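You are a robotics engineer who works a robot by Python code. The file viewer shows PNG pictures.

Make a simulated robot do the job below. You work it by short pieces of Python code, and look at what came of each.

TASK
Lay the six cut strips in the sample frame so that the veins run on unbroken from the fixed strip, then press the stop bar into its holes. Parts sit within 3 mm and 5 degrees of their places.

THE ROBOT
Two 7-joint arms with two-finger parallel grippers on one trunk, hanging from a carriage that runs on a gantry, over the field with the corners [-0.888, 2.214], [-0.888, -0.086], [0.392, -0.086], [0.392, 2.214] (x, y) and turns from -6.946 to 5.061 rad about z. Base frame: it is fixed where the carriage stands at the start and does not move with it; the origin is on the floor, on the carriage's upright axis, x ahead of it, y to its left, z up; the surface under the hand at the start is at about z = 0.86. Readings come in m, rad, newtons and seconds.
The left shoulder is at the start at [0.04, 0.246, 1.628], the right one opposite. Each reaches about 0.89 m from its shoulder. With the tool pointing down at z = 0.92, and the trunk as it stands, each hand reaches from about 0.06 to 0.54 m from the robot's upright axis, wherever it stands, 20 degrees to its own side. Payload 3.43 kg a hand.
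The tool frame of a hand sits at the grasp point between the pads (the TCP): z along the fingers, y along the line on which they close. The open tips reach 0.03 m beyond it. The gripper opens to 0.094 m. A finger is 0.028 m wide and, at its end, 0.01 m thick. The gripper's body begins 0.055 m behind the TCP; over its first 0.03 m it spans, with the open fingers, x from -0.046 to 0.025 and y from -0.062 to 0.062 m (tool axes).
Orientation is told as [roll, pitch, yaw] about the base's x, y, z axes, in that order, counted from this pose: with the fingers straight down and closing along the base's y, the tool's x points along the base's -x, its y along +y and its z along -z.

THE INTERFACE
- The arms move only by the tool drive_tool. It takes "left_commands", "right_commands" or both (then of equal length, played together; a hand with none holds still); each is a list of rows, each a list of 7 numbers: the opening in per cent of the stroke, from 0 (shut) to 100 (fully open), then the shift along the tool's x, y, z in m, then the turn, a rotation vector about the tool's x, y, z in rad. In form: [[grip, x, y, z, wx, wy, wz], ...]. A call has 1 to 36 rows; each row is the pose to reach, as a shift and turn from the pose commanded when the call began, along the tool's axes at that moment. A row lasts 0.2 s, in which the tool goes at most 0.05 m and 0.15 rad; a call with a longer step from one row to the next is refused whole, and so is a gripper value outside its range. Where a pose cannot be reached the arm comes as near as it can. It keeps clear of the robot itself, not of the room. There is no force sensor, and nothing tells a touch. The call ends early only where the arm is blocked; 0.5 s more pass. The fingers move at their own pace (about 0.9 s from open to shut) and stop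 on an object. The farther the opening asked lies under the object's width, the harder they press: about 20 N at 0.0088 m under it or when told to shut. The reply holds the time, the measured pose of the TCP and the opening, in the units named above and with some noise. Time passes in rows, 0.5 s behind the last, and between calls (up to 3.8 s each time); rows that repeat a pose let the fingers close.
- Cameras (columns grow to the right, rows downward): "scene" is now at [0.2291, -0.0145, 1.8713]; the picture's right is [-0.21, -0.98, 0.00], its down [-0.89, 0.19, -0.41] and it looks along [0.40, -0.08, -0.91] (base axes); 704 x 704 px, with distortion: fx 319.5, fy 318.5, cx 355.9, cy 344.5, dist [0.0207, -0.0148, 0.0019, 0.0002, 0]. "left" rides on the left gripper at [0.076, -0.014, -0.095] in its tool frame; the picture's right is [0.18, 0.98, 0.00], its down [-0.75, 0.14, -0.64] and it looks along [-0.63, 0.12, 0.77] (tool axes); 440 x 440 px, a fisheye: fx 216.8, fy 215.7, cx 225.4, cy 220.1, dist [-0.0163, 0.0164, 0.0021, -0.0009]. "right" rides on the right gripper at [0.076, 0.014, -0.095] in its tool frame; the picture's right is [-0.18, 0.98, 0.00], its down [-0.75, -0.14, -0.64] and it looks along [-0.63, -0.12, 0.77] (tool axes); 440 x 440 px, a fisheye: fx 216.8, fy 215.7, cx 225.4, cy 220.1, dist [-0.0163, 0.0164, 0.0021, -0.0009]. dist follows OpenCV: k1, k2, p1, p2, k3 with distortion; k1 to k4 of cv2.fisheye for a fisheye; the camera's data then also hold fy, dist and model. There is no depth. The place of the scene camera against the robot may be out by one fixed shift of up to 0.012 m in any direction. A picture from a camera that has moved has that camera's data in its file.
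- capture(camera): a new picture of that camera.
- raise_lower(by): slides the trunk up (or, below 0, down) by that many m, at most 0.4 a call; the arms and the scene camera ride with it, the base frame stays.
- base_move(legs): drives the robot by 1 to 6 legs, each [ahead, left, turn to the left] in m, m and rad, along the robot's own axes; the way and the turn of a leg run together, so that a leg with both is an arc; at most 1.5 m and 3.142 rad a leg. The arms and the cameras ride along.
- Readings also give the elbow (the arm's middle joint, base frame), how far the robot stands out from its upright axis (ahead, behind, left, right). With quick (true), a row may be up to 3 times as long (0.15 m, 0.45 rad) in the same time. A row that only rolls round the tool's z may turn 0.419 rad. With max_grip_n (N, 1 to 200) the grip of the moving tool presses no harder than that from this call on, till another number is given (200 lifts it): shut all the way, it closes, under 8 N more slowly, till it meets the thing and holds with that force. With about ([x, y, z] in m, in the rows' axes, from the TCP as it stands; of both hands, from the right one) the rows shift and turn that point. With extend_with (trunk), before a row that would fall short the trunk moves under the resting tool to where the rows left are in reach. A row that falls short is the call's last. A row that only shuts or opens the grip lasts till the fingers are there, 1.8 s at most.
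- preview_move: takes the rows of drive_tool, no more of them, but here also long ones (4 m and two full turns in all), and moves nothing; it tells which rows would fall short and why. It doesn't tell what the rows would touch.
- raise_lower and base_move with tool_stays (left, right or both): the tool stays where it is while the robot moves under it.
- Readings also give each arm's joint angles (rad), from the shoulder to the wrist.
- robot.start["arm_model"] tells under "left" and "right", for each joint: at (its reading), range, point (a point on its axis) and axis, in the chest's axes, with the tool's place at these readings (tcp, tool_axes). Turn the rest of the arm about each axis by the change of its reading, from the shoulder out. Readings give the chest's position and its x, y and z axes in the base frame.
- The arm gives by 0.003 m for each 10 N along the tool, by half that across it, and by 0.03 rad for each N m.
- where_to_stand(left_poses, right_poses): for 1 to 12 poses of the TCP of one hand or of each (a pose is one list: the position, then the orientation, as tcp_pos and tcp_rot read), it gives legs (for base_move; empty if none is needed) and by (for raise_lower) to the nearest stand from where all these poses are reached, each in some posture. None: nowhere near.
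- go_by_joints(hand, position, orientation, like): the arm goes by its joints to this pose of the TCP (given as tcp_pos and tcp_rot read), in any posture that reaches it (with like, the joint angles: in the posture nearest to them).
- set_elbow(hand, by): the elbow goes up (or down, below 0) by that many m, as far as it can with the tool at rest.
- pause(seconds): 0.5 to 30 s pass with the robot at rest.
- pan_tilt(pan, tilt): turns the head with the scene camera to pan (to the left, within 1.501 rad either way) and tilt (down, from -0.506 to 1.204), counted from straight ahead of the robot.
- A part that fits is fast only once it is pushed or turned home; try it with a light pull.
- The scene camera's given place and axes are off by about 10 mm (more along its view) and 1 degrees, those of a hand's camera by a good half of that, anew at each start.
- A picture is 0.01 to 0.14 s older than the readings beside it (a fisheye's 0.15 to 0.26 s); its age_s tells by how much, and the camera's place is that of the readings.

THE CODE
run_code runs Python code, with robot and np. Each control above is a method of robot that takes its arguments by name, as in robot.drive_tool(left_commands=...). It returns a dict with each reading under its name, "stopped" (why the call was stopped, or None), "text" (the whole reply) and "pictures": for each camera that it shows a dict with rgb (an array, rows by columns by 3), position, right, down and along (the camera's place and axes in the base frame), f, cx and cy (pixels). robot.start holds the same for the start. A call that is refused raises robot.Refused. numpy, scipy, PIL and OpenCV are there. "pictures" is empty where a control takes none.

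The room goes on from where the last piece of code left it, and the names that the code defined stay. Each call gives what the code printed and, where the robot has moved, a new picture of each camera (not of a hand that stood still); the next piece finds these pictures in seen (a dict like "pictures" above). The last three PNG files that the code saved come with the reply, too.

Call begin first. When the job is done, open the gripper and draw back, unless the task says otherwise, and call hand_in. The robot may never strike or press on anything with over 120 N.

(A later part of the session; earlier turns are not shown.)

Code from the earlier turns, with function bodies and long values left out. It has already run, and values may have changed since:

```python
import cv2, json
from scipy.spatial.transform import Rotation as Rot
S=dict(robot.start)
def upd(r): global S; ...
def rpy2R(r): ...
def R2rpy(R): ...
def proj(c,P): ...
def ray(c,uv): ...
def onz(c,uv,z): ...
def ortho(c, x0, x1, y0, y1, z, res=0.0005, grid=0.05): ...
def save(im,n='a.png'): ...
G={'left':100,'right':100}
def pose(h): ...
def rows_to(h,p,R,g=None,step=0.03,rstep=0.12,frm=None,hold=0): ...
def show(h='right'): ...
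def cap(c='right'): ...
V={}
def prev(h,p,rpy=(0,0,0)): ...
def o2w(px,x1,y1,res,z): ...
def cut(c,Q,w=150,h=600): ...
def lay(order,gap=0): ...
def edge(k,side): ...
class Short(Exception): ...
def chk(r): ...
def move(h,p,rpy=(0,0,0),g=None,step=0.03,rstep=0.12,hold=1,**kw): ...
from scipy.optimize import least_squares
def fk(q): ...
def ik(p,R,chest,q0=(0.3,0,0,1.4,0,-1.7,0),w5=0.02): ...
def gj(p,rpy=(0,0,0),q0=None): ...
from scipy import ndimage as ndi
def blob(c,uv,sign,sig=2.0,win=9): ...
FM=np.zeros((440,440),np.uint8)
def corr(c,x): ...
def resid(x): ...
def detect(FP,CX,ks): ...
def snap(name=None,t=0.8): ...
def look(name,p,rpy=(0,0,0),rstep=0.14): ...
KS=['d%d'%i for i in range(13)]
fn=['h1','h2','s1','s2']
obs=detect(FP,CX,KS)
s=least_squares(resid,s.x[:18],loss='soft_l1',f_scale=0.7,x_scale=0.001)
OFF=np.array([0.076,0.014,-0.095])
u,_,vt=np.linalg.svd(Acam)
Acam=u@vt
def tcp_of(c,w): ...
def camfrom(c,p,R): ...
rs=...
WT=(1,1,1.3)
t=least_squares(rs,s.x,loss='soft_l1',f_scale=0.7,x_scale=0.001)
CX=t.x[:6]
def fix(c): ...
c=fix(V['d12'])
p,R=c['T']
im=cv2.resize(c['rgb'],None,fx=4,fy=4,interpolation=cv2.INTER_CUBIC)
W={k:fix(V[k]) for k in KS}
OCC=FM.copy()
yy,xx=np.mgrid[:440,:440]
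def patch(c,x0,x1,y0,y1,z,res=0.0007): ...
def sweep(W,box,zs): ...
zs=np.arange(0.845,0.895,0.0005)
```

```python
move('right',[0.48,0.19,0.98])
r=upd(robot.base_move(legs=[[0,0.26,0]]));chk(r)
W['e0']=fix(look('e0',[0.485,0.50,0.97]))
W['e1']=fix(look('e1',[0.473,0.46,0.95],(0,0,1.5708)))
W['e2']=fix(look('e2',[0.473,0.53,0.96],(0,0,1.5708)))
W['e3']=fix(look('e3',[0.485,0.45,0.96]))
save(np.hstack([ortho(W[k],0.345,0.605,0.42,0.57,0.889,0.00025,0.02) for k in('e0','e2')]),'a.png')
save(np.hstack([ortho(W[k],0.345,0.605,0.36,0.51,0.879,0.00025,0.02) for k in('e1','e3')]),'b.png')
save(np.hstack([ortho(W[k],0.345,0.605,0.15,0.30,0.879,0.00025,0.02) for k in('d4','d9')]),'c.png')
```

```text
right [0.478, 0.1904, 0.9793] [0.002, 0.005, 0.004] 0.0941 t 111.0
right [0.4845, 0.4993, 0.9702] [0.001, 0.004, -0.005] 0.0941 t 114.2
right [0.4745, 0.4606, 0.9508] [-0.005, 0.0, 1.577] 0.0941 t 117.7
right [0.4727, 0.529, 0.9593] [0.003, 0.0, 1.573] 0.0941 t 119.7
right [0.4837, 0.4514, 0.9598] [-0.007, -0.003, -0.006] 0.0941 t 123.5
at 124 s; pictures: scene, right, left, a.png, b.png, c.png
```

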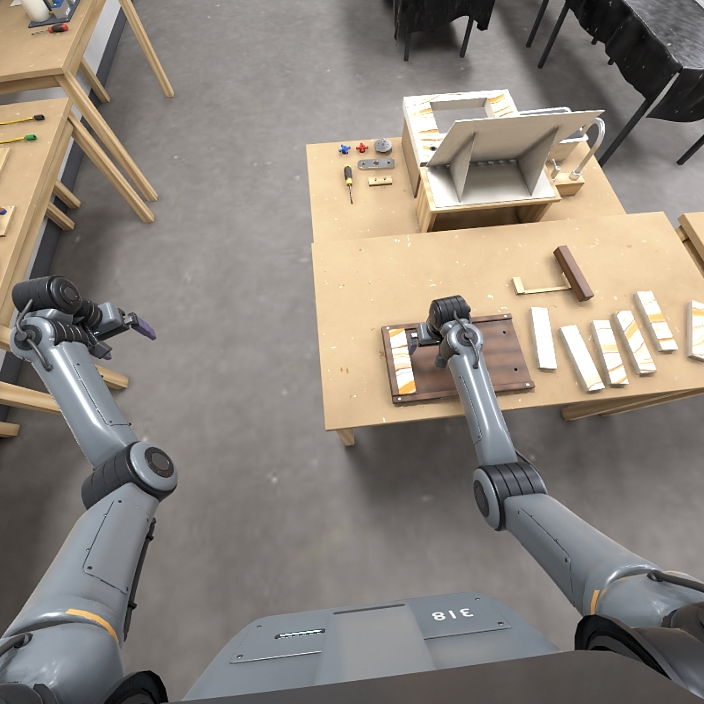

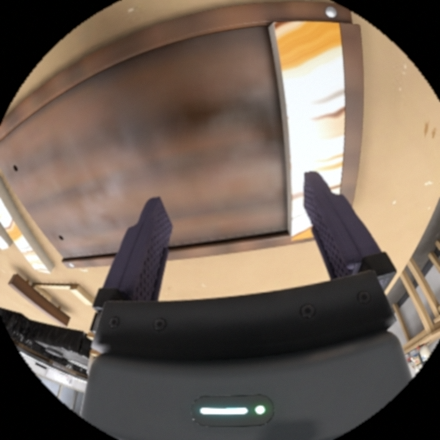

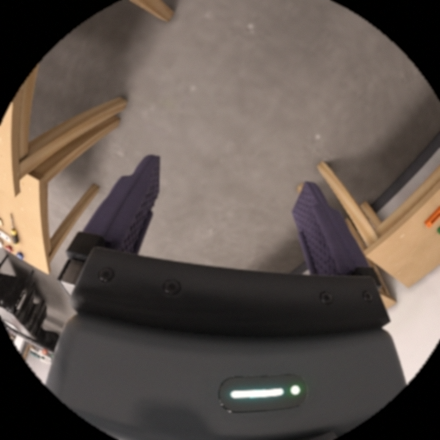

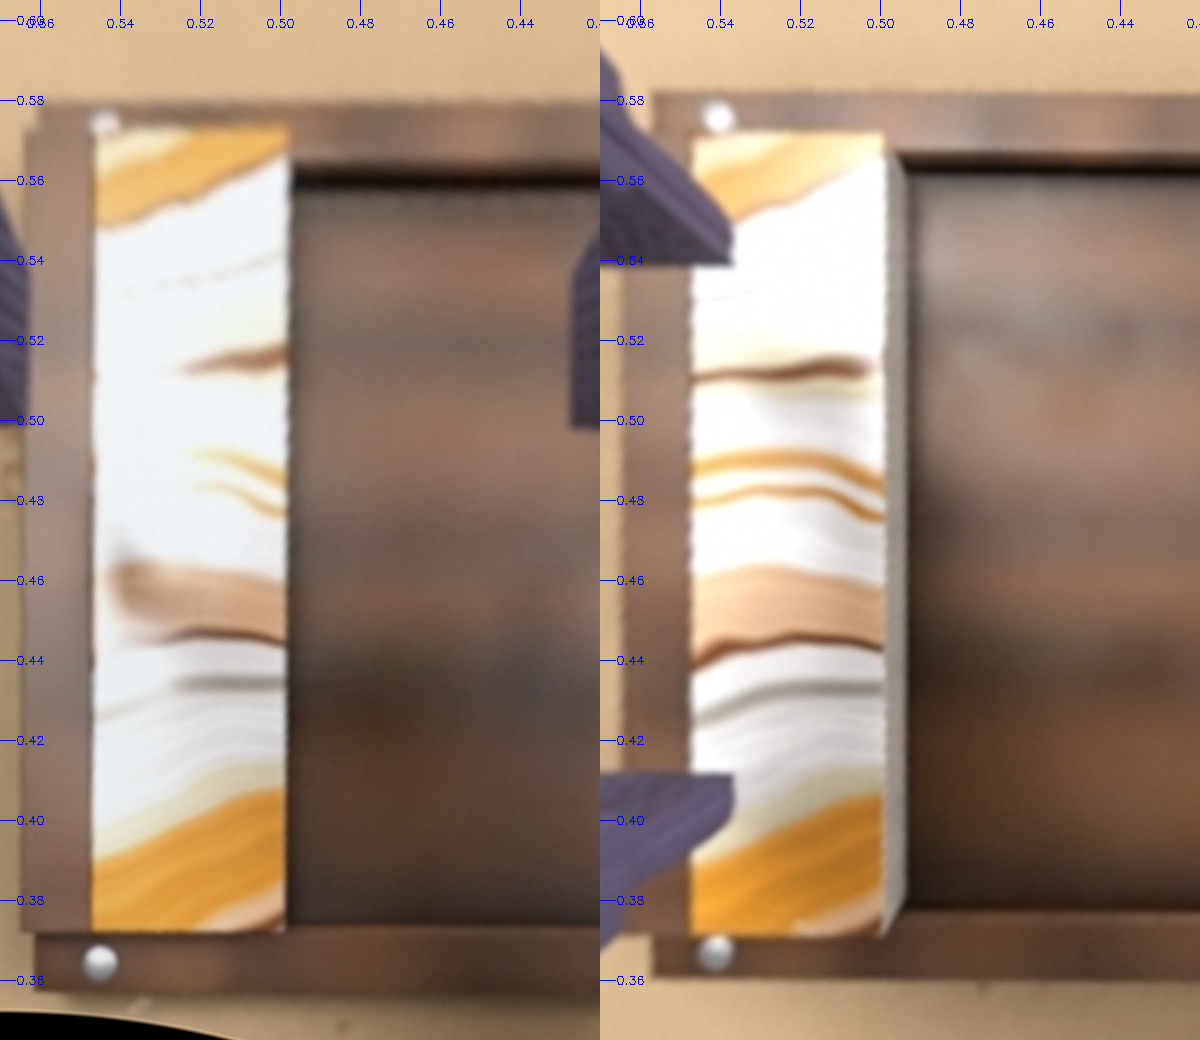

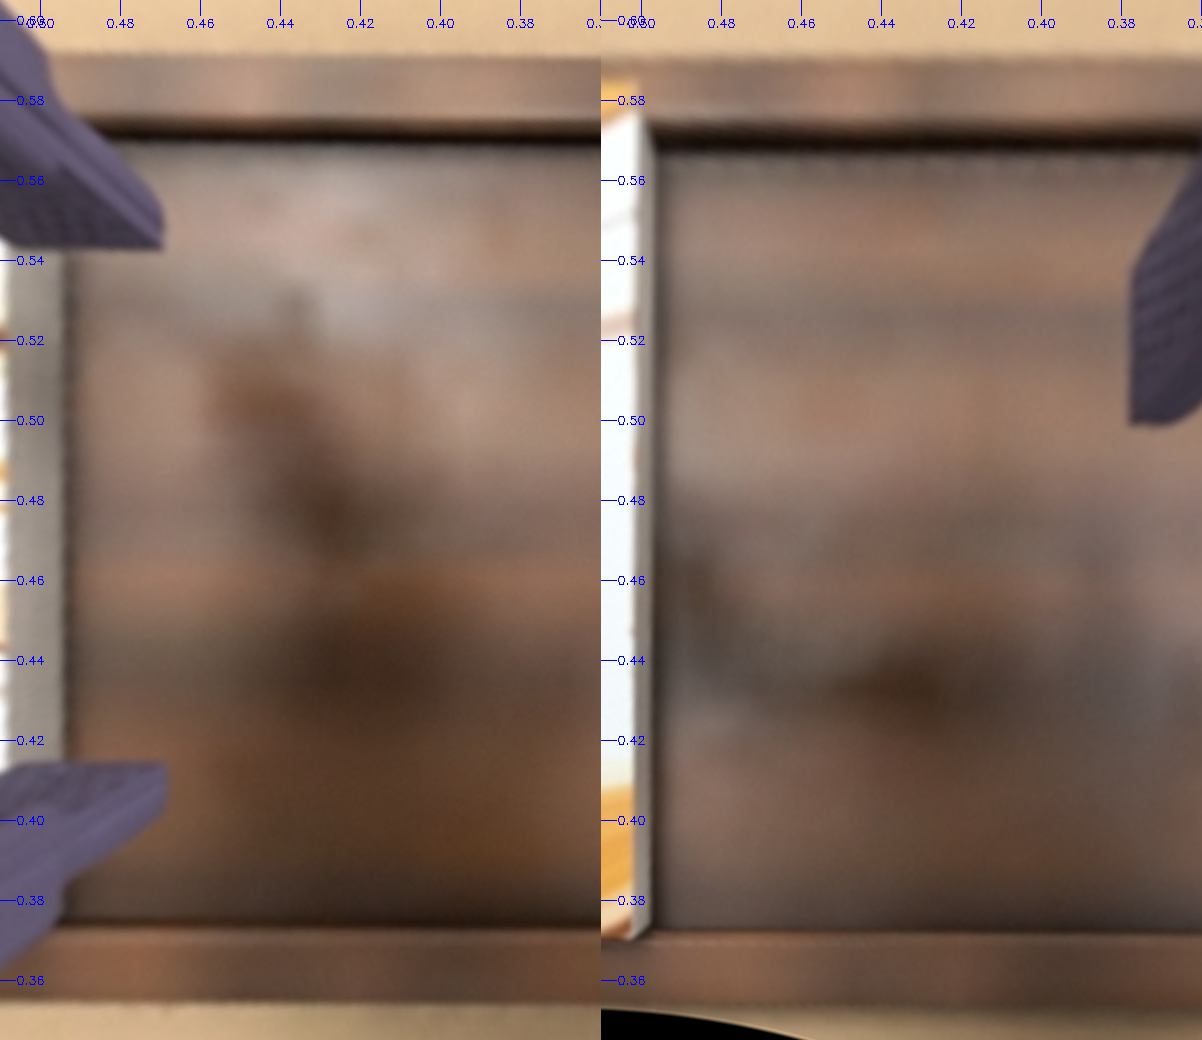

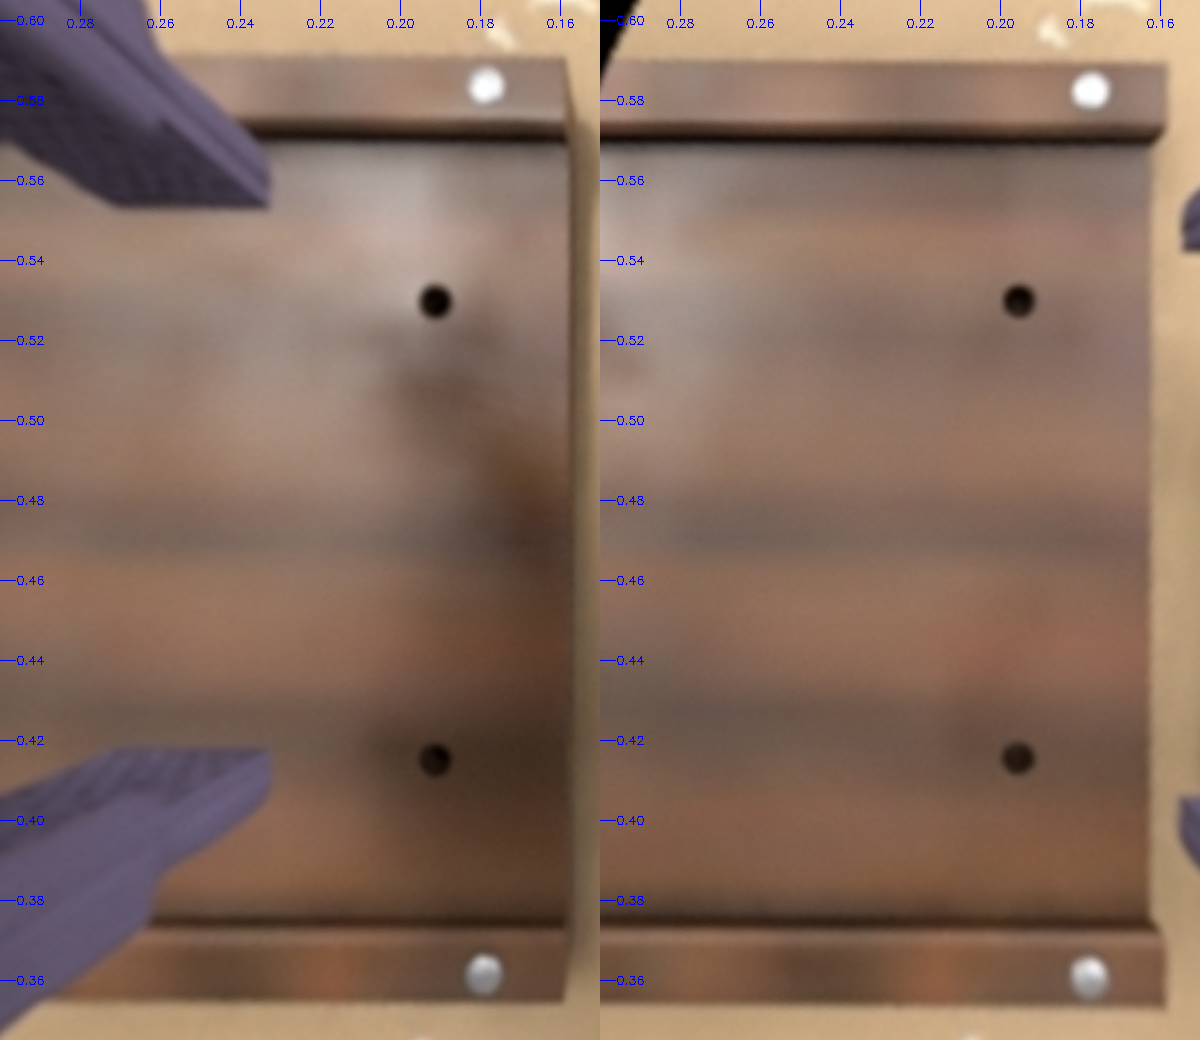

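```python
LEN,WID=0.200,0.048
def rect(x,z,L=LEN,Wd=WID):
    e=np.array([np.cos(x[2]),np.sin(x[2]),0]);n=np.array([-e[1],e[0],0]);c0=np.array([x[0],x[1],z])
    return np.array([c0+e*L/2+n*Wd/2,c0+e*L/2-n*Wd/2,c0-e*L/2-n*Wd/2,c0-e*L/2+n*Wd/2])
def occ(width):
    m=OCC.copy()
    return m
def samp(img,uv): 
    return ndi.map_coordinates(img,[uv[...,1],uv[...,0]],order=1,mode='nearest')
def occmask(c,wd):
    p,R=c['T'];m=np.zeros((440,440),np.uint8)
    for sy in(-1,1):
        P=np.array([[sx*.016,sy*(wd/2+a),z] for sx in(-1,1) for a,z in((-.001,.031),(.012,.031),(.022,0),(.03,-.06),(-.001,-.06))])
        cv2.fillConvexPoly(m,cv2.convexHull(proj(c,p+P@R.T).round().astype(np.int32)),1)
    m[288:]=1;m[np.hypot(xx-225,yy-220)>224]=1;m[:2]=1
    return cv2.dilate(m,np.ones((3,3),np.uint8))
def fitstrip(c,x0,z,wd=0.094,rngs=(0.008,0.003,0.002),draw=None):
    B=ndi.gaussian_filter(c['rgb'][...,2].astype(float),0.5);m=occmask(c,wd).astype(float)
    x=np.array([*x0,LEN,WID],float)
    for rg in rngs:
        Q=rect(x,z,x[3],x[4]);pts=[]
        for i in range(4):
            a,b=Q[i],Q[(i+1)%4];d=(b-a)/np.linalg.norm(b-a);n=np.array([-d[1],d[0],0])
            if n@(a-Q.mean(0))<0:n=-n
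            for t in np.linspace(.08,.92,14 if i%2==0 else 40):
                ss=np.arange(-rg-.001,rg+.001,0.0001);P=a+(b-a)*t+ss[:,None]*n;uv=proj(c,P)
                if samp(m,uv).max()>0: continue
                v=samp(B,uv);g=-ndi.gaussian_filter1d(v,4,order=1);g[:10]=0;g[-10:]=0;j=g.argmax()
                if v[max(j-18,0)]>175 and g[j]>1.2 and 10<j<len(ss)-11: pts.append((i,P[j]))
        def f(x):
            e=np.array([np.cos(x[2]),np.sin(x[2])]);n=np.array([-e[1],e[0]]);o=[]
            for i,P in pts:
                d=P[:2]-x[:2];o.append([d@e-x[3]/2,-d@n-x[4]/2,-d@e-x[3]/2,d@n-x[4]/2][i])
            return np.r_[o,0.1*(x[3]-LEN),0.1*(x[4]-WID)]
        x=least_squares(f,x,loss='cauchy',f_scale=0.0004,x_scale=[.001,.001,.01,.001,.001]).x
    cnt=[sum(1 for i,P in pts if i==k) for k in range(4)]
    print('fit',x.round(4),cnt)
    if draw:
        res=0.0004;x1,y1=x[0]+.125,x[1]+.1
        o=ortho(c,x1-.25,x1,y1-.2,y1,z,res,0.02);Q=rect(x,z,x[3],x[4])
        cv2.polylines(o,[np.stack([(y1-Q[:,1])/res,(x1-Q[:,0])/res],1).round().astype(np.int32)],True,(0,200,0),1)
        for i,P in pts: cv2.circle(o,(int(round((y1-P[1])/res)),int(round((x1-P[0])/res))),1,(255,0,0),-1)
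        save(o,draw)
    return x
for k in('e0','e2'): fitstrip(W[k],(0.472,0.5225,0),0.889)
def base_y(y,x=-0.03):
    ch=np.array(S['chest position']);ax=np.array(S['chest axes']);d=ax@np.array([x-ch[0],y-ch[1],0]);h=np.arctan2(ax[0][1],ax[0][0])
    r=upd(robot.base_move(legs=[[float(d[0]),float(d[1]),float(-h)]]));print('base',S['chest position']);chk(r)
move('right',[0.46,0.44,0.98])
base_y(0.23,-0.06)
c=fix(look('pB',[0.44,-0.008,0.97]))
xB=fitstrip(c,(0.428,-0.008,0.058),0.877,draw='a.png')
```

```text
fit [ 0.4729  0.5225 -0.0041  0.2     0.0482] [4, 26, 0, 36]
fit [ 0.4694  0.523  -0.0018  0.2048  0.0483] [10, 26, 1, 23]
right [0.4605, 0.4391, 0.9811] [0.003, -0.005, -0.003] 0.0941 t 125.2
base [-0.0585, 0.2396, 1.507]
right [0.438, -0.0091, 0.9709] [0.002, 0.005, 0.002] 0.0941 t 129.0
fit [ 0.4289 -0.009   0.0448  0.199   0.0481] [13, 28, 14, 27]
at 130 s; pictures: scene, right, left, a.png
```

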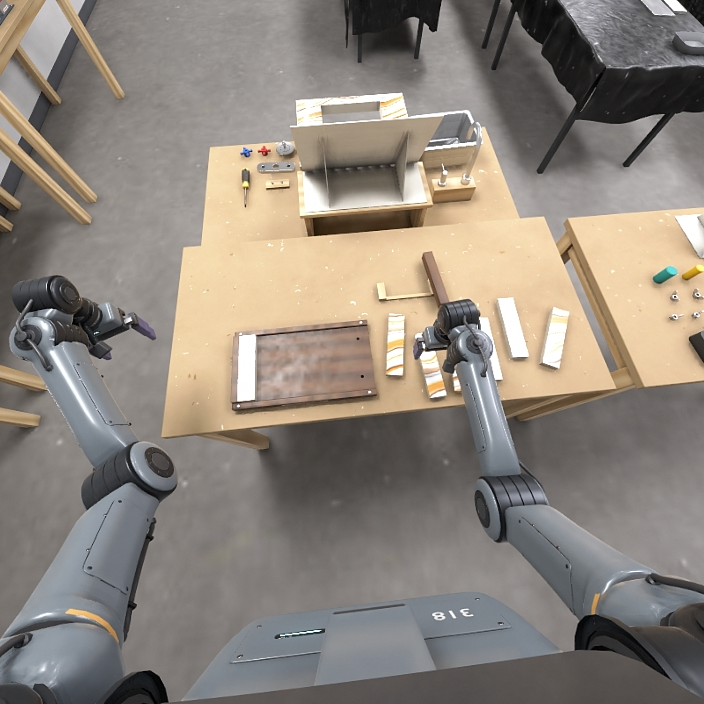

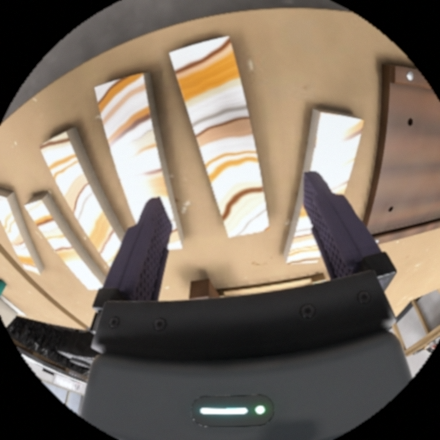

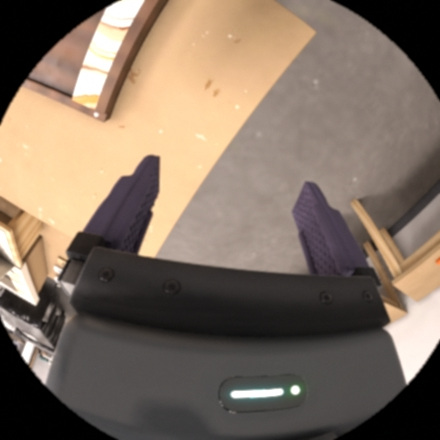

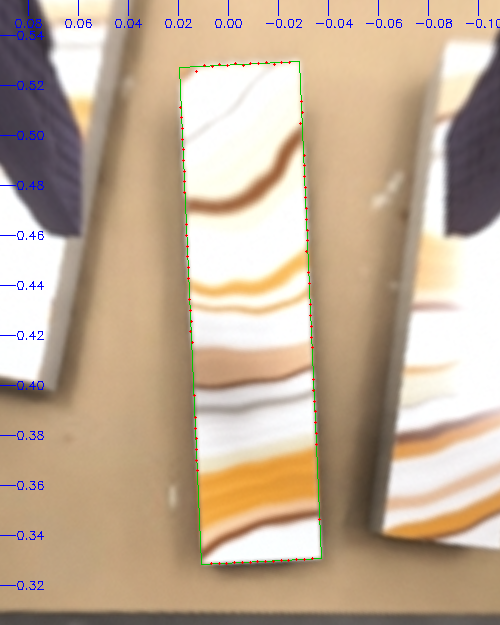

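```python
def est():
    c=cap(); c['tcp']=pose('right'); c['q']=list(S['right_joint angles']); c['chest']=(np.array(S['chest position']),np.array(S['chest axes']))
    return tcp_of(c,WT)
def rp(R): return R2rpy(R).round(4)
def mv(p,rpy=(0,0,0),g=None,step=0.025,rstep=0.14,hold=1,**kw):
    R=rpy2R(rpy) if np.shape(rpy)==(3,) else rpy
    rows=rows_to('right',p,R,g,step,rstep,frm=est(),hold=hold)
    if g is not None: G['right']=g
    r=upd(robot.drive_tool(right_commands=rows,**kw)); chk(r)
    p,R=est();print('at',p.round(4),rp(R),S['right_width'],S['time'])
    return r
def rel(d,w=(0,0,0),g=None,step=0.01,hold=1,**kw):
    # shift d and turn w in base axes, from the commanded pose
    p,R=pose('right');g=G['right'] if g is None else g;G['right']=g
    dd=R.T@np.array(d,float);ww=R.T@np.array(w,float);n=int(max(1,np.ceil(np.linalg.norm(dd)/step),np.ceil(np.linalg.norm(ww)/0.12)))
    rows=[[float(v) for v in (g,*(dd*i/n),*(ww*i/n))] for i in range(1,n+1)];rows+=[rows[-1]]*hold
    r=upd(robot.drive_tool(right_commands=rows,**kw)); chk(r)
    p,R=est();print('at',p.round(4),rp(R),S['right_width'],S['time'])
def grip(g,**kw):
    G['right']=g;r=upd(robot.drive_tool(right_commands=[[g,0,0,0,0,0,0]],**kw));chk(r);print('width',S['right_width'])
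ZG=0.8935
mv([xB[0],xB[1],0.925],(0,0,xB[2]),g=75)
c=fix(snap(t=0.5));x=fitstrip(c,xB[:3],0.877,wd=0.07)
mv([x[0],x[1],ZG],(0,0,x[2]),step=0.012)
c=fix(snap('gB0',t=0.5));x=fitstrip(c,x[:3],0.877,wd=0.07,draw='a.png');print(c['T'][0],rp(c['T'][1]))
```

```text
at [ 0.43   -0.0084  0.9242] [ 0.0018 -0.0026  0.0403] 0.0709 130.6
fit [ 0.3479 -0.0404  0.5981  0.2     0.048 ] [0, 0, 0, 1]
at [ 0.3572 -0.0411  0.9085] [-0.0059 -0.0188  0.5955] 0.0709 133.3
fit [ 0.3461 -0.0171  0.2168  0.2     0.0495] [7, 14, 0, 10]
[ 0.35721231 -0.04108401  0.90842594] [-0.0059 -0.0188  0.5955]
at 134 s; pictures: scene, right, a.png
```

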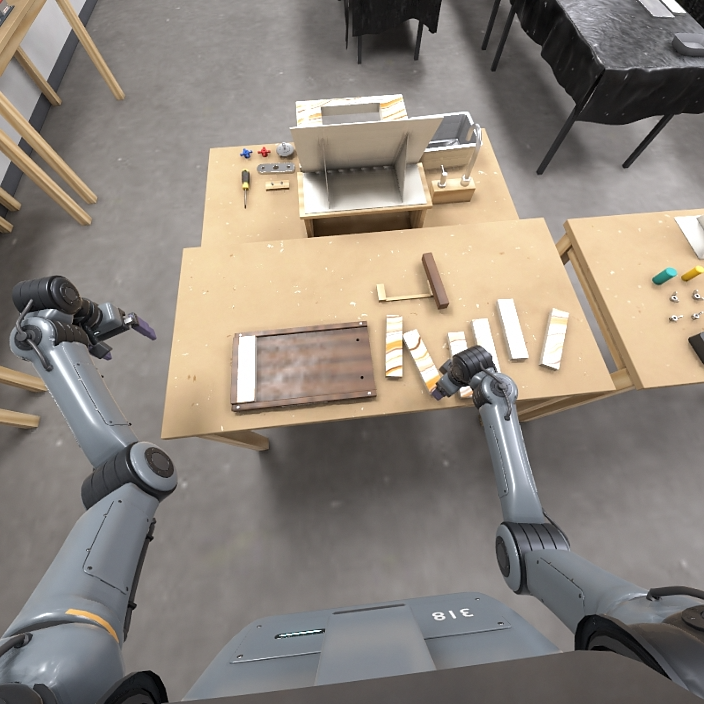

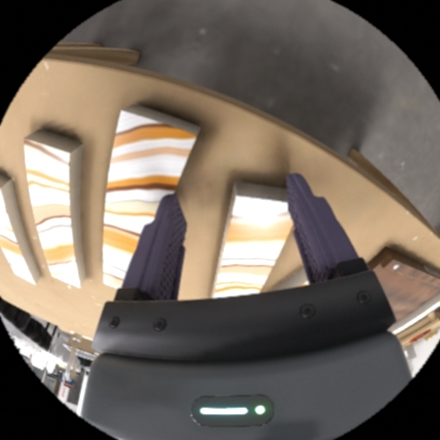

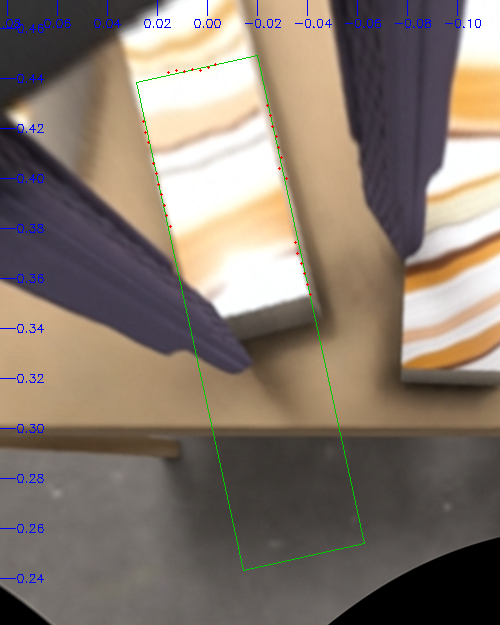

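```python
rel((0.008,0,0.014),step=0.006,hold=0)
rel((0,0,0.05))
c=fix(look('pB',[0.44,-0.03,0.98],(0,0,0.1)))
save(ortho(c,0.28,0.65,-0.3,0.18,0.877,0.0005,0.02))
```

```text
at [ 0.3561 -0.0416  0.9094] [-0.0017  0.0011  0.6019] 0.0709 135.2
at [ 0.3558 -0.0396  0.9584] [-0.0013  0.      0.6021] 0.0709 136.7
right [0.4404, -0.03, 0.98] [0.002, 0.004, 0.1] 0.0709 t 138.1
at 139 s; pictures: scene, right, a.png
```

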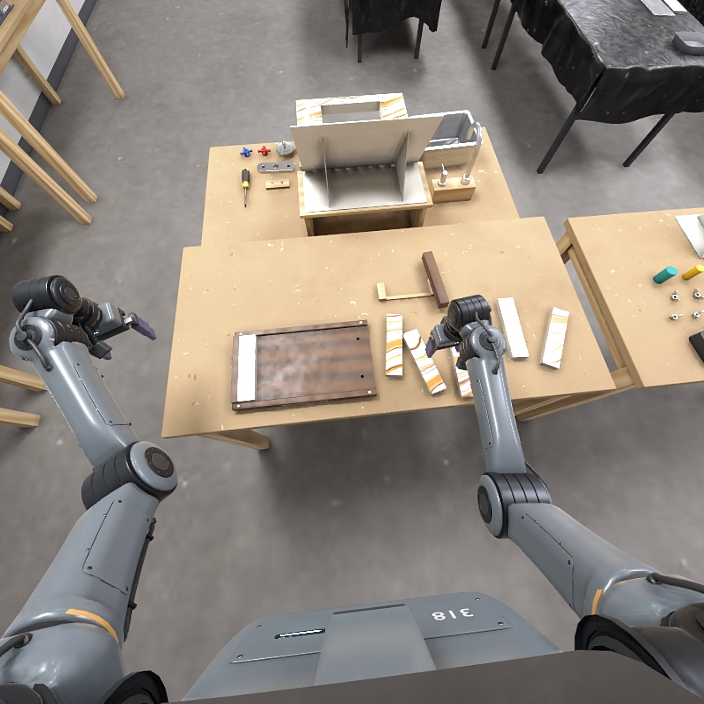

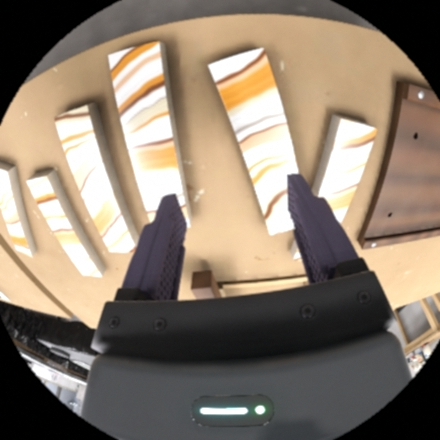

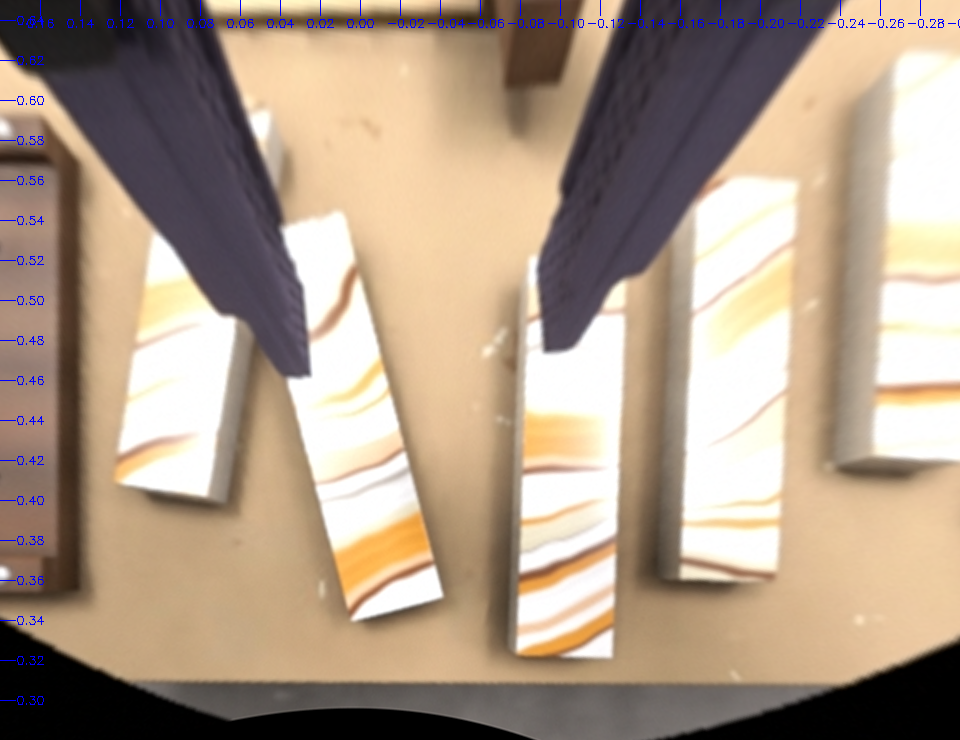

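```python
_fit=fitstrip
def fitstrip(c,x0,z,wd=0.094,rngs=(0.008,0.003,0.002),draw=None,tol=0.008):
    B=ndi.gaussian_filter(c['rgb'][...,2].astype(float),0.5);m=occmask(c,wd).astype(float)
    x=np.array([*x0,LEN,WID],float);xi=x.copy()
    for rg in rngs:
        Q=rect(x,z,x[3],x[4]);pts=[]
        for i in range(4):
            a,b=Q[i],Q[(i+1)%4];d=(b-a)/np.linalg.norm(b-a);n=np.array([-d[1],d[0],0])
            if n@(a-Q.mean(0))<0:n=-n
            for t in np.linspace(.08,.92,14 if i%2==0 else 40):
                ss=np.arange(-rg-.001,rg+.001,0.0001);P=a+(b-a)*t+ss[:,None]*n;uv=proj(c,P)
                if samp(m,uv).max()>0: continue
                v=samp(B,uv);g=-ndi.gaussian_filter1d(v,4,order=1);g[:10]=0;g[-10:]=0;j=g.argmax()
                if v[max(j-18,0)]>160 and g[j]>1.2 and 10<j<len(ss)-11: pts.append((i,P[j]))
        def f(x):
            e=np.array([np.cos(x[2]),np.sin(x[2])]);n=np.array([-e[1],e[0]]);o=[]
            for i,P in pts:
                d=P[:2]-x[:2];o.append([d@e-x[3]/2,-d@n-x[4]/2,-d@e-x[3]/2,d@n-x[4]/2][i])
            return np.r_[o,0.3*(x[3]-LEN),0.3*(x[4]-WID),0.02*(x[:2]-xi[:2]),0.002*(x[2]-xi[2])]
        x=least_squares(f,x,loss='cauchy',f_scale=0.0004,x_scale=[.001,.001,.01,.001,.001]).x
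    cnt=[sum(1 for i,P in pts if i==k) for k in range(4)]
    print('fit',x.round(4),cnt)
    if draw:
        res=0.0004;x1,y1=x[0]+.125,x[1]+.1
        o=ortho(c,x1-.25,x1,y1-.2,y1,z,res,0.02);Q=rect(x,z,x[3],x[4])
        cv2.polylines(o,[np.stack([(y1-Q[:,1])/res,(x1-Q[:,0])/res],1).round().astype(np.int32)],True,(0,200,0),1)
        for i,P in pts: cv2.circle(o,(int(round((y1-P[1])/res)),int(round((x1-P[0])/res))),1,(255,0,0),-1)
        save(o,draw)
    assert min(cnt[1],cnt[3])>=8 and cnt[0]+cnt[2]>=6,'few points'
    assert np.hypot(*(x[:2]-xi[:2]))<tol and abs(x[2]-xi[2])<0.06 and abs(x[3]-LEN)<0.003 and abs(x[4]-WID)<0.002,'fit far off'
    return x
mv([0.451,0.009,0.97],(0,0,0.25),g=100)
c=fix(snap('pB'))
xB=fitstrip(c,(0.442,0.007,0.25),0.877,draw='a.png')
```

```text
at [0.4525 0.0093 0.969 ] [-0.003  -0.0005  0.2449] 0.0942 139.9
fit [0.4415 0.0075 0.2581 0.1994 0.048 ] [13, 28, 14, 29]
at 141 s; pictures: scene, right, a.png
```

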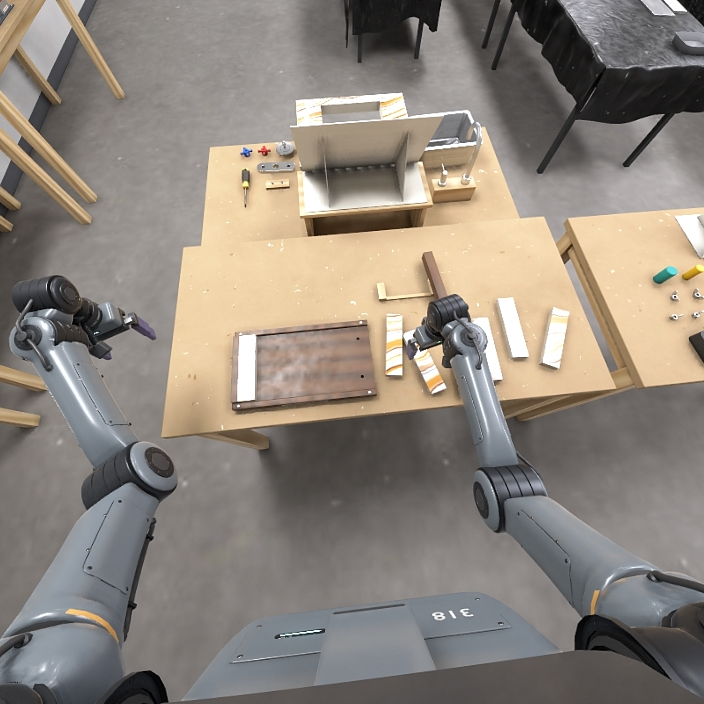

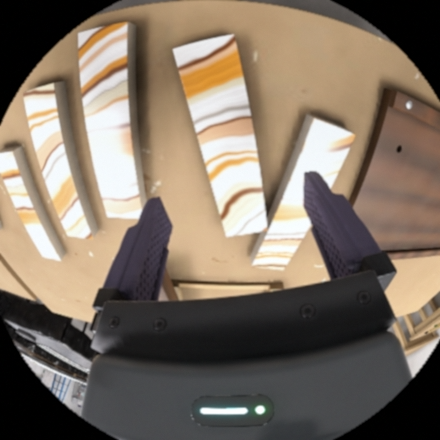

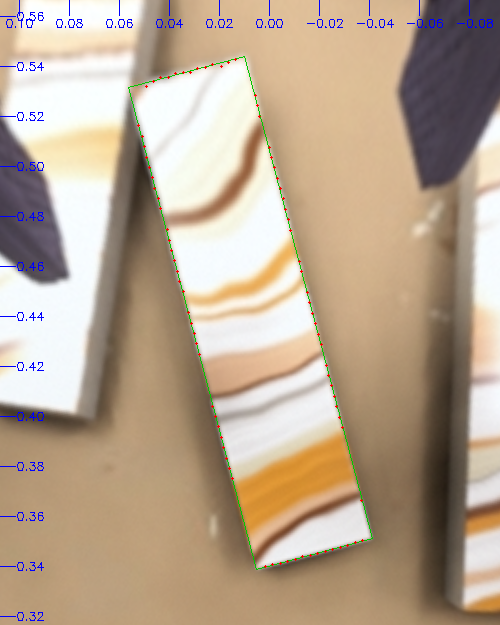

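```python
mv([xB[0],xB[1],0.925],(0,0,xB[2]),g=72)
mv([xB[0],xB[1],ZG],(0,0,xB[2]),step=0.012)
def toolview(c,zt,x0=-0.11,x1=0.135,yw=0.09,res=0.0003,draw=True):
    # top view in tool axes: up = -x tool (ahead), left = +y tool
    p,R=c['T'];X,Y=np.meshgrid(np.arange(x0,x1,res),np.arange(yw,-yw,-res),indexing='ij')
    uv=proj(c,p+np.stack([X,Y,np.full_like(X,zt)],-1)@R.T).astype(np.float32)
    o=cv2.remap(c['rgb'],uv[...,0],uv[...,1],cv2.INTER_CUBIC)
    if draw:
        a=lambda x,y:(int(round((yw-y)/res)),int(round((x-x0)/res)))
        cv2.rectangle(o,a(-.1,.024),a(.1,-.024),(0,200,0),1)
    return o
c=fix(snap('gB0',t=0.5));save(toolview(c,c['T'][0][2]-0.877))
```

```text
at [0.4399 0.0055 0.9269] [-0.0015 -0.      0.2626] 0.068 141.9
at [0.4417 0.0088 0.8941] [-0.0015  0.0017  0.2521] 0.068 142.9
at 143 s; pictures: scene, right, a.png
```

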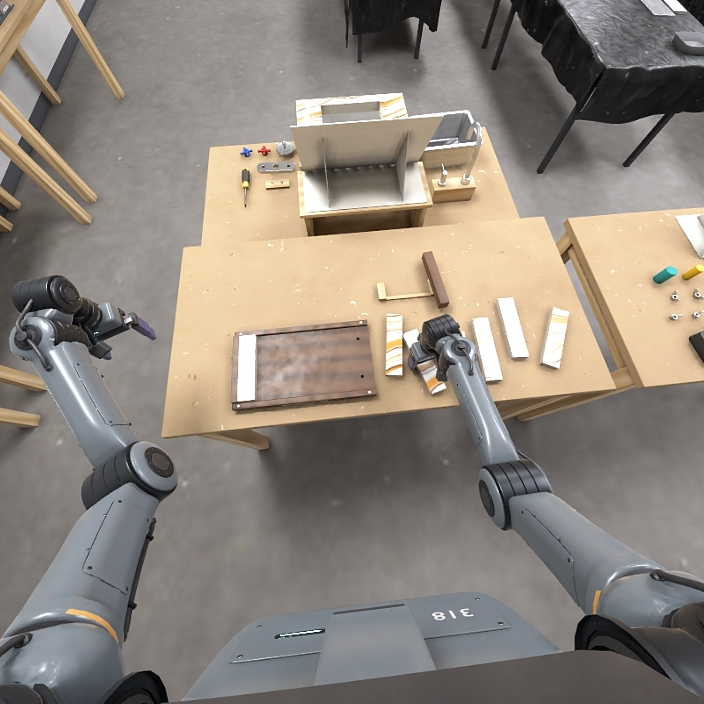

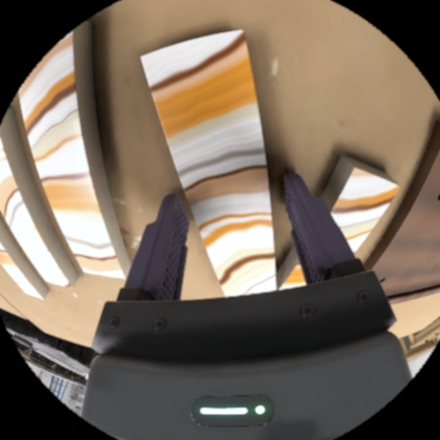

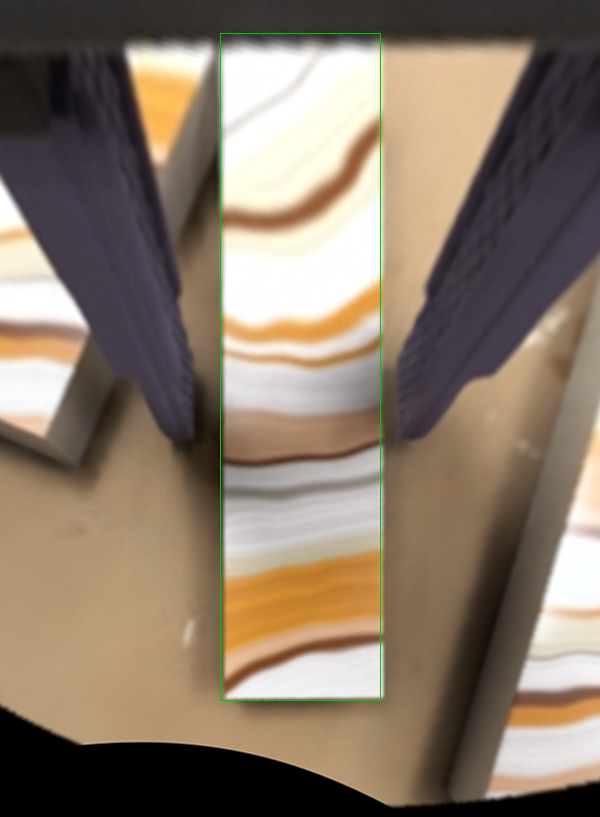

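```python
grip(0)
c1=fix(snap('gB1',t=0.5));print(c1['T'][0],rp(c1['T'][1]))
rel((0,0,0.05),step=0.0125)
c2=fix(snap('gB2',t=0.5))
save(np.hstack([toolview(c,0.0170,yw=0.06) for c in(c1,c2)]))
```

```text
width 0.0476
[0.4419524  0.00813909 0.8930651 ] [-0.0018  0.0021  0.2517]
at [0.4411 0.0078 0.9427] [-0.001   0.0035  0.2525] 0.0476 146.4
at 147 s; pictures: scene, right, a.png
```

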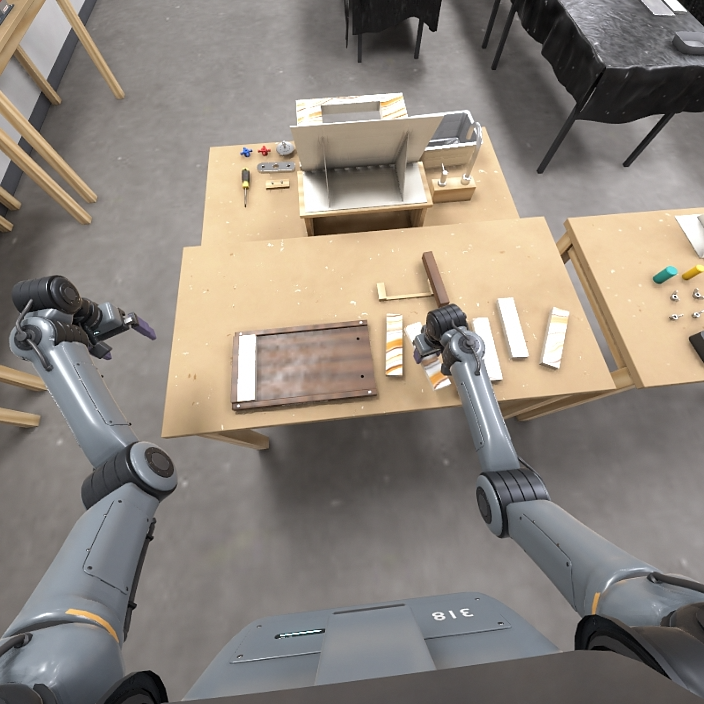

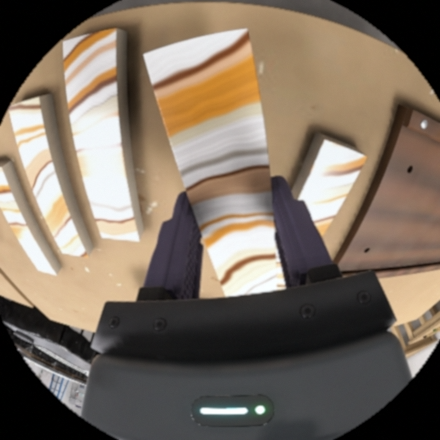

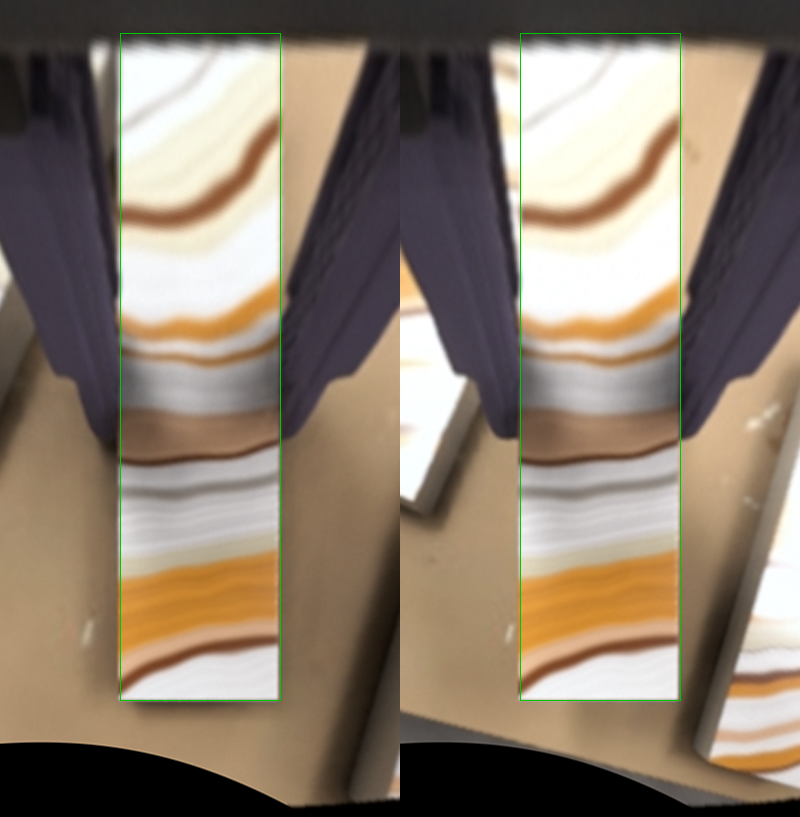

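```python
XC=0.4724;YE=0.4985;GAP=0.022
mv([0.4424,0.0,0.95],(0,0,0))
base_y(0.69,-0.03)
yt=YE-0.024-GAP
mv([XC,yt,0.919],(0,0,0),step=0.015)
c=fix(snap('hB'));print(c['T'][0],rp(c['T'][1]))
save(np.hstack([toolview(c,0.0165,yw=0.09),toolview(c,c['T'][0][2]-0.879,x0=-0.11,yw=0.11)]))
```

```text
at [0.4419 0.0005 0.9511] [ 0.0055 -0.0001  0.0019] 0.0476 147.7
base [-0.0324, 0.6865, 1.508]
at [0.4711 0.4528 0.9194] [-0.0039 -0.0054  0.0014] 0.0476 152.5
[0.47101392 0.45266295 0.91939065] [-0.004  -0.0053  0.0013]
at 153 s; pictures: scene, right, left, a.png
```

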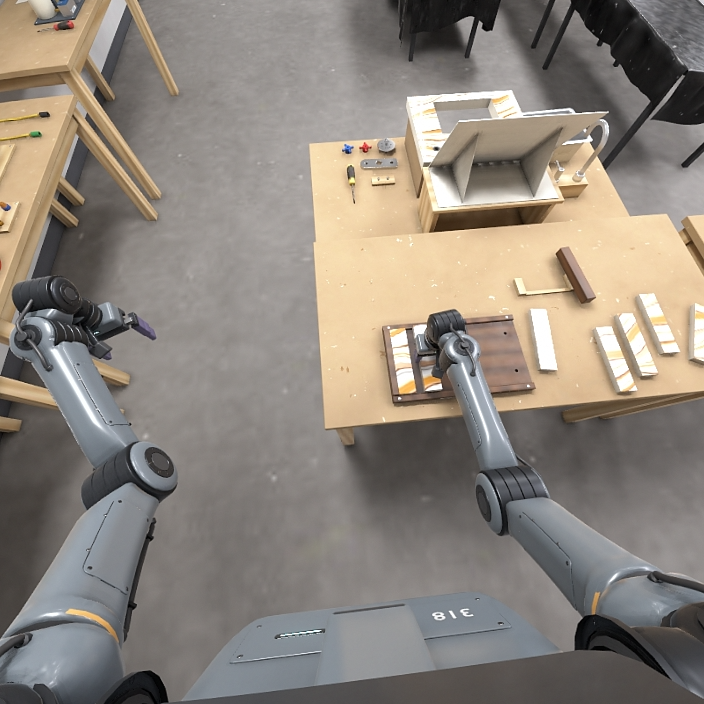

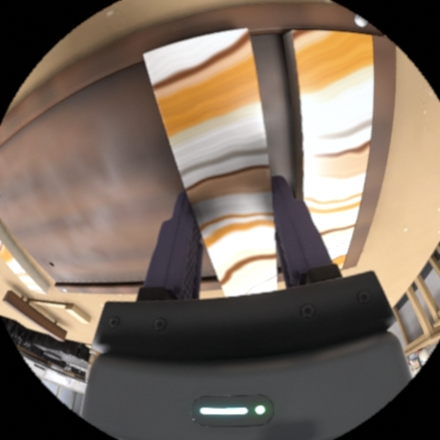

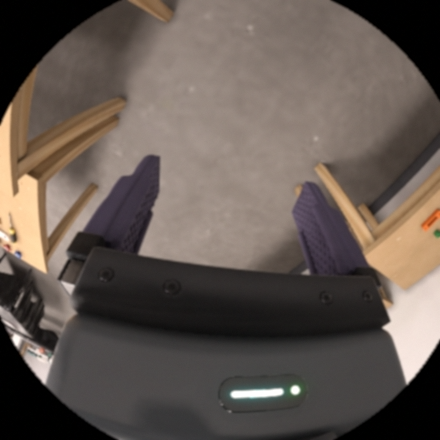

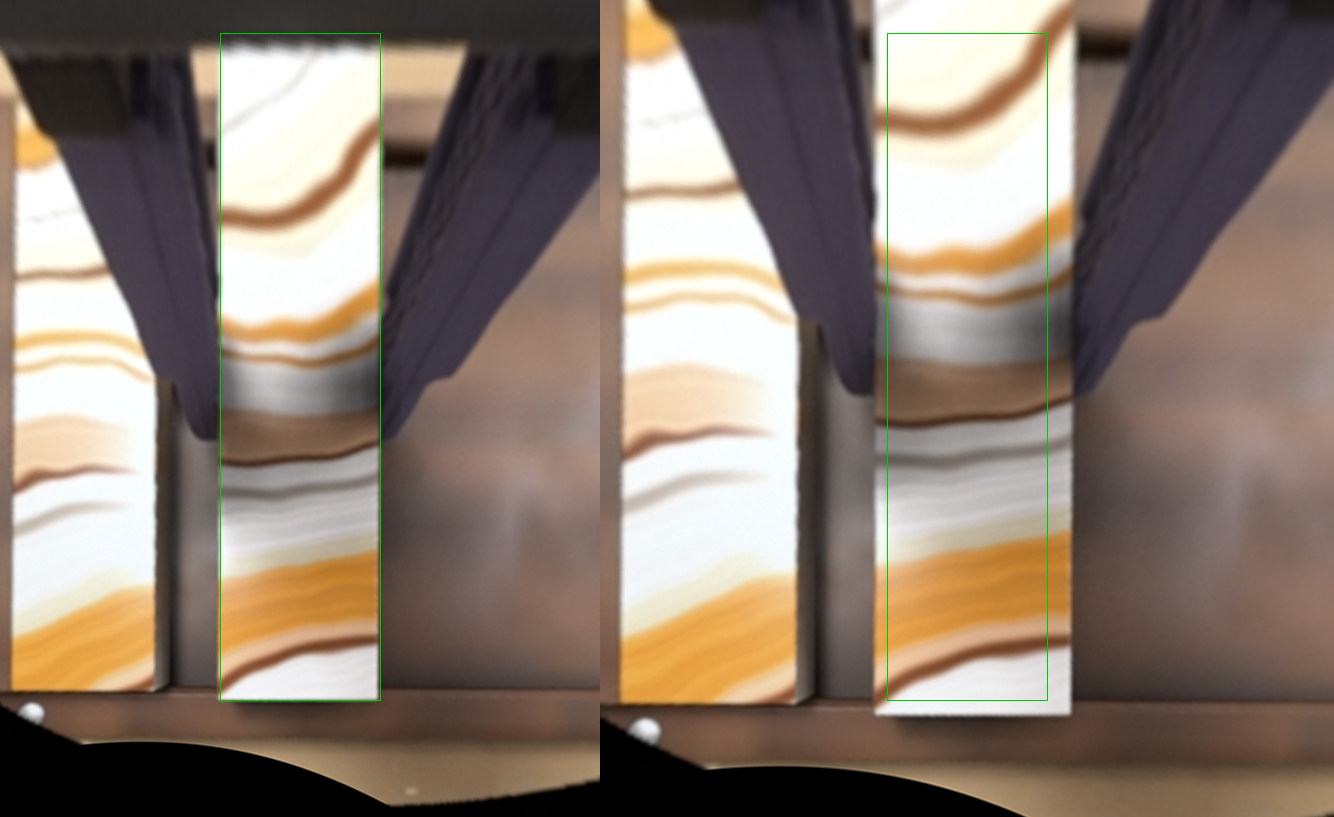

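```python
def edge_x(c,x0,ys,z,sign,ch=None,rg=0.004):
    # x of the strongest edge; sign=+1: brighter toward +x
    g=c['rgb'].astype(float);g=g.mean(2) if ch is None else g[...,ch]
    xs=np.arange(x0-rg,x0+rg,0.0001);out=[]
    for y in ys:
        P=np.stack([xs,np.full_like(xs,y),np.full_like(xs,z)],1);uv=proj(c,P)
        if (np.hypot(uv[:,0]-225,uv[:,1]-220)>228).any() or uv[:,1].min()<0.5: continue
        d=sign*ndi.gaussian_filter1d(samp(g,uv),3,order=1,mode='nearest');out.append(xs[d.argmax()])
    return np.round(out,4)
def hand_end(c,zt=0.0165,ys=np.linspace(-0.02,0.02,9)):
    p,R=c['T'];g=c['rgb'].astype(float).mean(2);xs=np.arange(0.094,0.106,0.0001);out=[]
    for y in ys:
        uv=proj(c,p+np.stack([xs,np.full_like(xs,y),np.full_like(xs,zt)],1)@R.T)
        d=-ndi.gaussian_filter1d(samp(g,uv),3,order=1,mode='nearest');out.append(xs[d.argmax()])
    return np.round(out,4)
for nm,cc in(('hB',c),('e3',W['e3']),('e0',W['e0'])):
    y=cc['T'][0][1]
    print(nm,'rail outer',edge_x(cc,0.3535,y+np.linspace(-.09,.03,9),0.879,-1,rg=0.003))
    print('fixed near end',edge_x(cc,0.372,np.linspace(.505,.54,8),0.889,1))
print(hand_end(c)); p,R=c['T'];print(p+R@[np.median(hand_end(c)),0,0.0165+0.018])
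```

```text
hB rail outer [0.351  0.3512 0.3511 0.3509 0.351  0.3511 0.3526 0.3512]
fixed near end [0.3746 0.3721 0.3719 0.3719 0.3718]
e3 rail outer [0.351  0.3513 0.3514 0.3513 0.3516 0.353  0.3534 0.3516]
fixed near end [0.3749 0.3729 0.3725 0.3724 0.3724 0.3727 0.3726]
e0 rail outer [0.3512 0.3513 0.3533 0.3518 0.3512 0.3519 0.3532 0.3518 0.3517]
fixed near end [0.3741 0.3725 0.3723 0.3722 0.3725 0.372  0.3725 0.3724]
[0.0999 0.0999 0.1    0.0999 0.0999 0.1    0.1    0.0999 0.0998]
[0.37129864 0.45239009 0.88436138]
at 153 s; pictures: none, as the robot has not moved
```

```python
rel((0.0007,0,-0.004),(0.003,0.004,-0.001),step=0.004)
rel((0,0,-0.0098),step=0.003)
c=fix(snap('hB2',t=0.5));print(c['T'][0],rp(c['T'][1]))
print('fixed near end',edge_x(c,0.372,np.linspace(.505,.54,8),0.889,1),'held',edge_x(c,0.372,c['T'][0][1]+np.linspace(-.02,.02,5),0.889,1),hand_end(c))
save(np.hstack([toolview(c,0.0165,yw=0.11)]))
```

```text
at [0.4722 0.4522 0.9154] [0.0066 0.0038 0.0016] 0.0476 154.2
at [0.4727 0.4525 0.9067] [0.0032 0.0032 0.0019] 0.0476 155.2
[0.47299685 0.45238616 0.90689905] [0.0032 0.0024 0.0019]
fixed near end [0.3754 0.3731 0.3726] held [0.3728 0.3727 0.3727 0.3727 0.3727] [0.0999 0.1    0.1    0.0999 0.0999 0.0999 0.0999 0.0999 0.0999]
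at 156 s; pictures: scene, right, a.png
```

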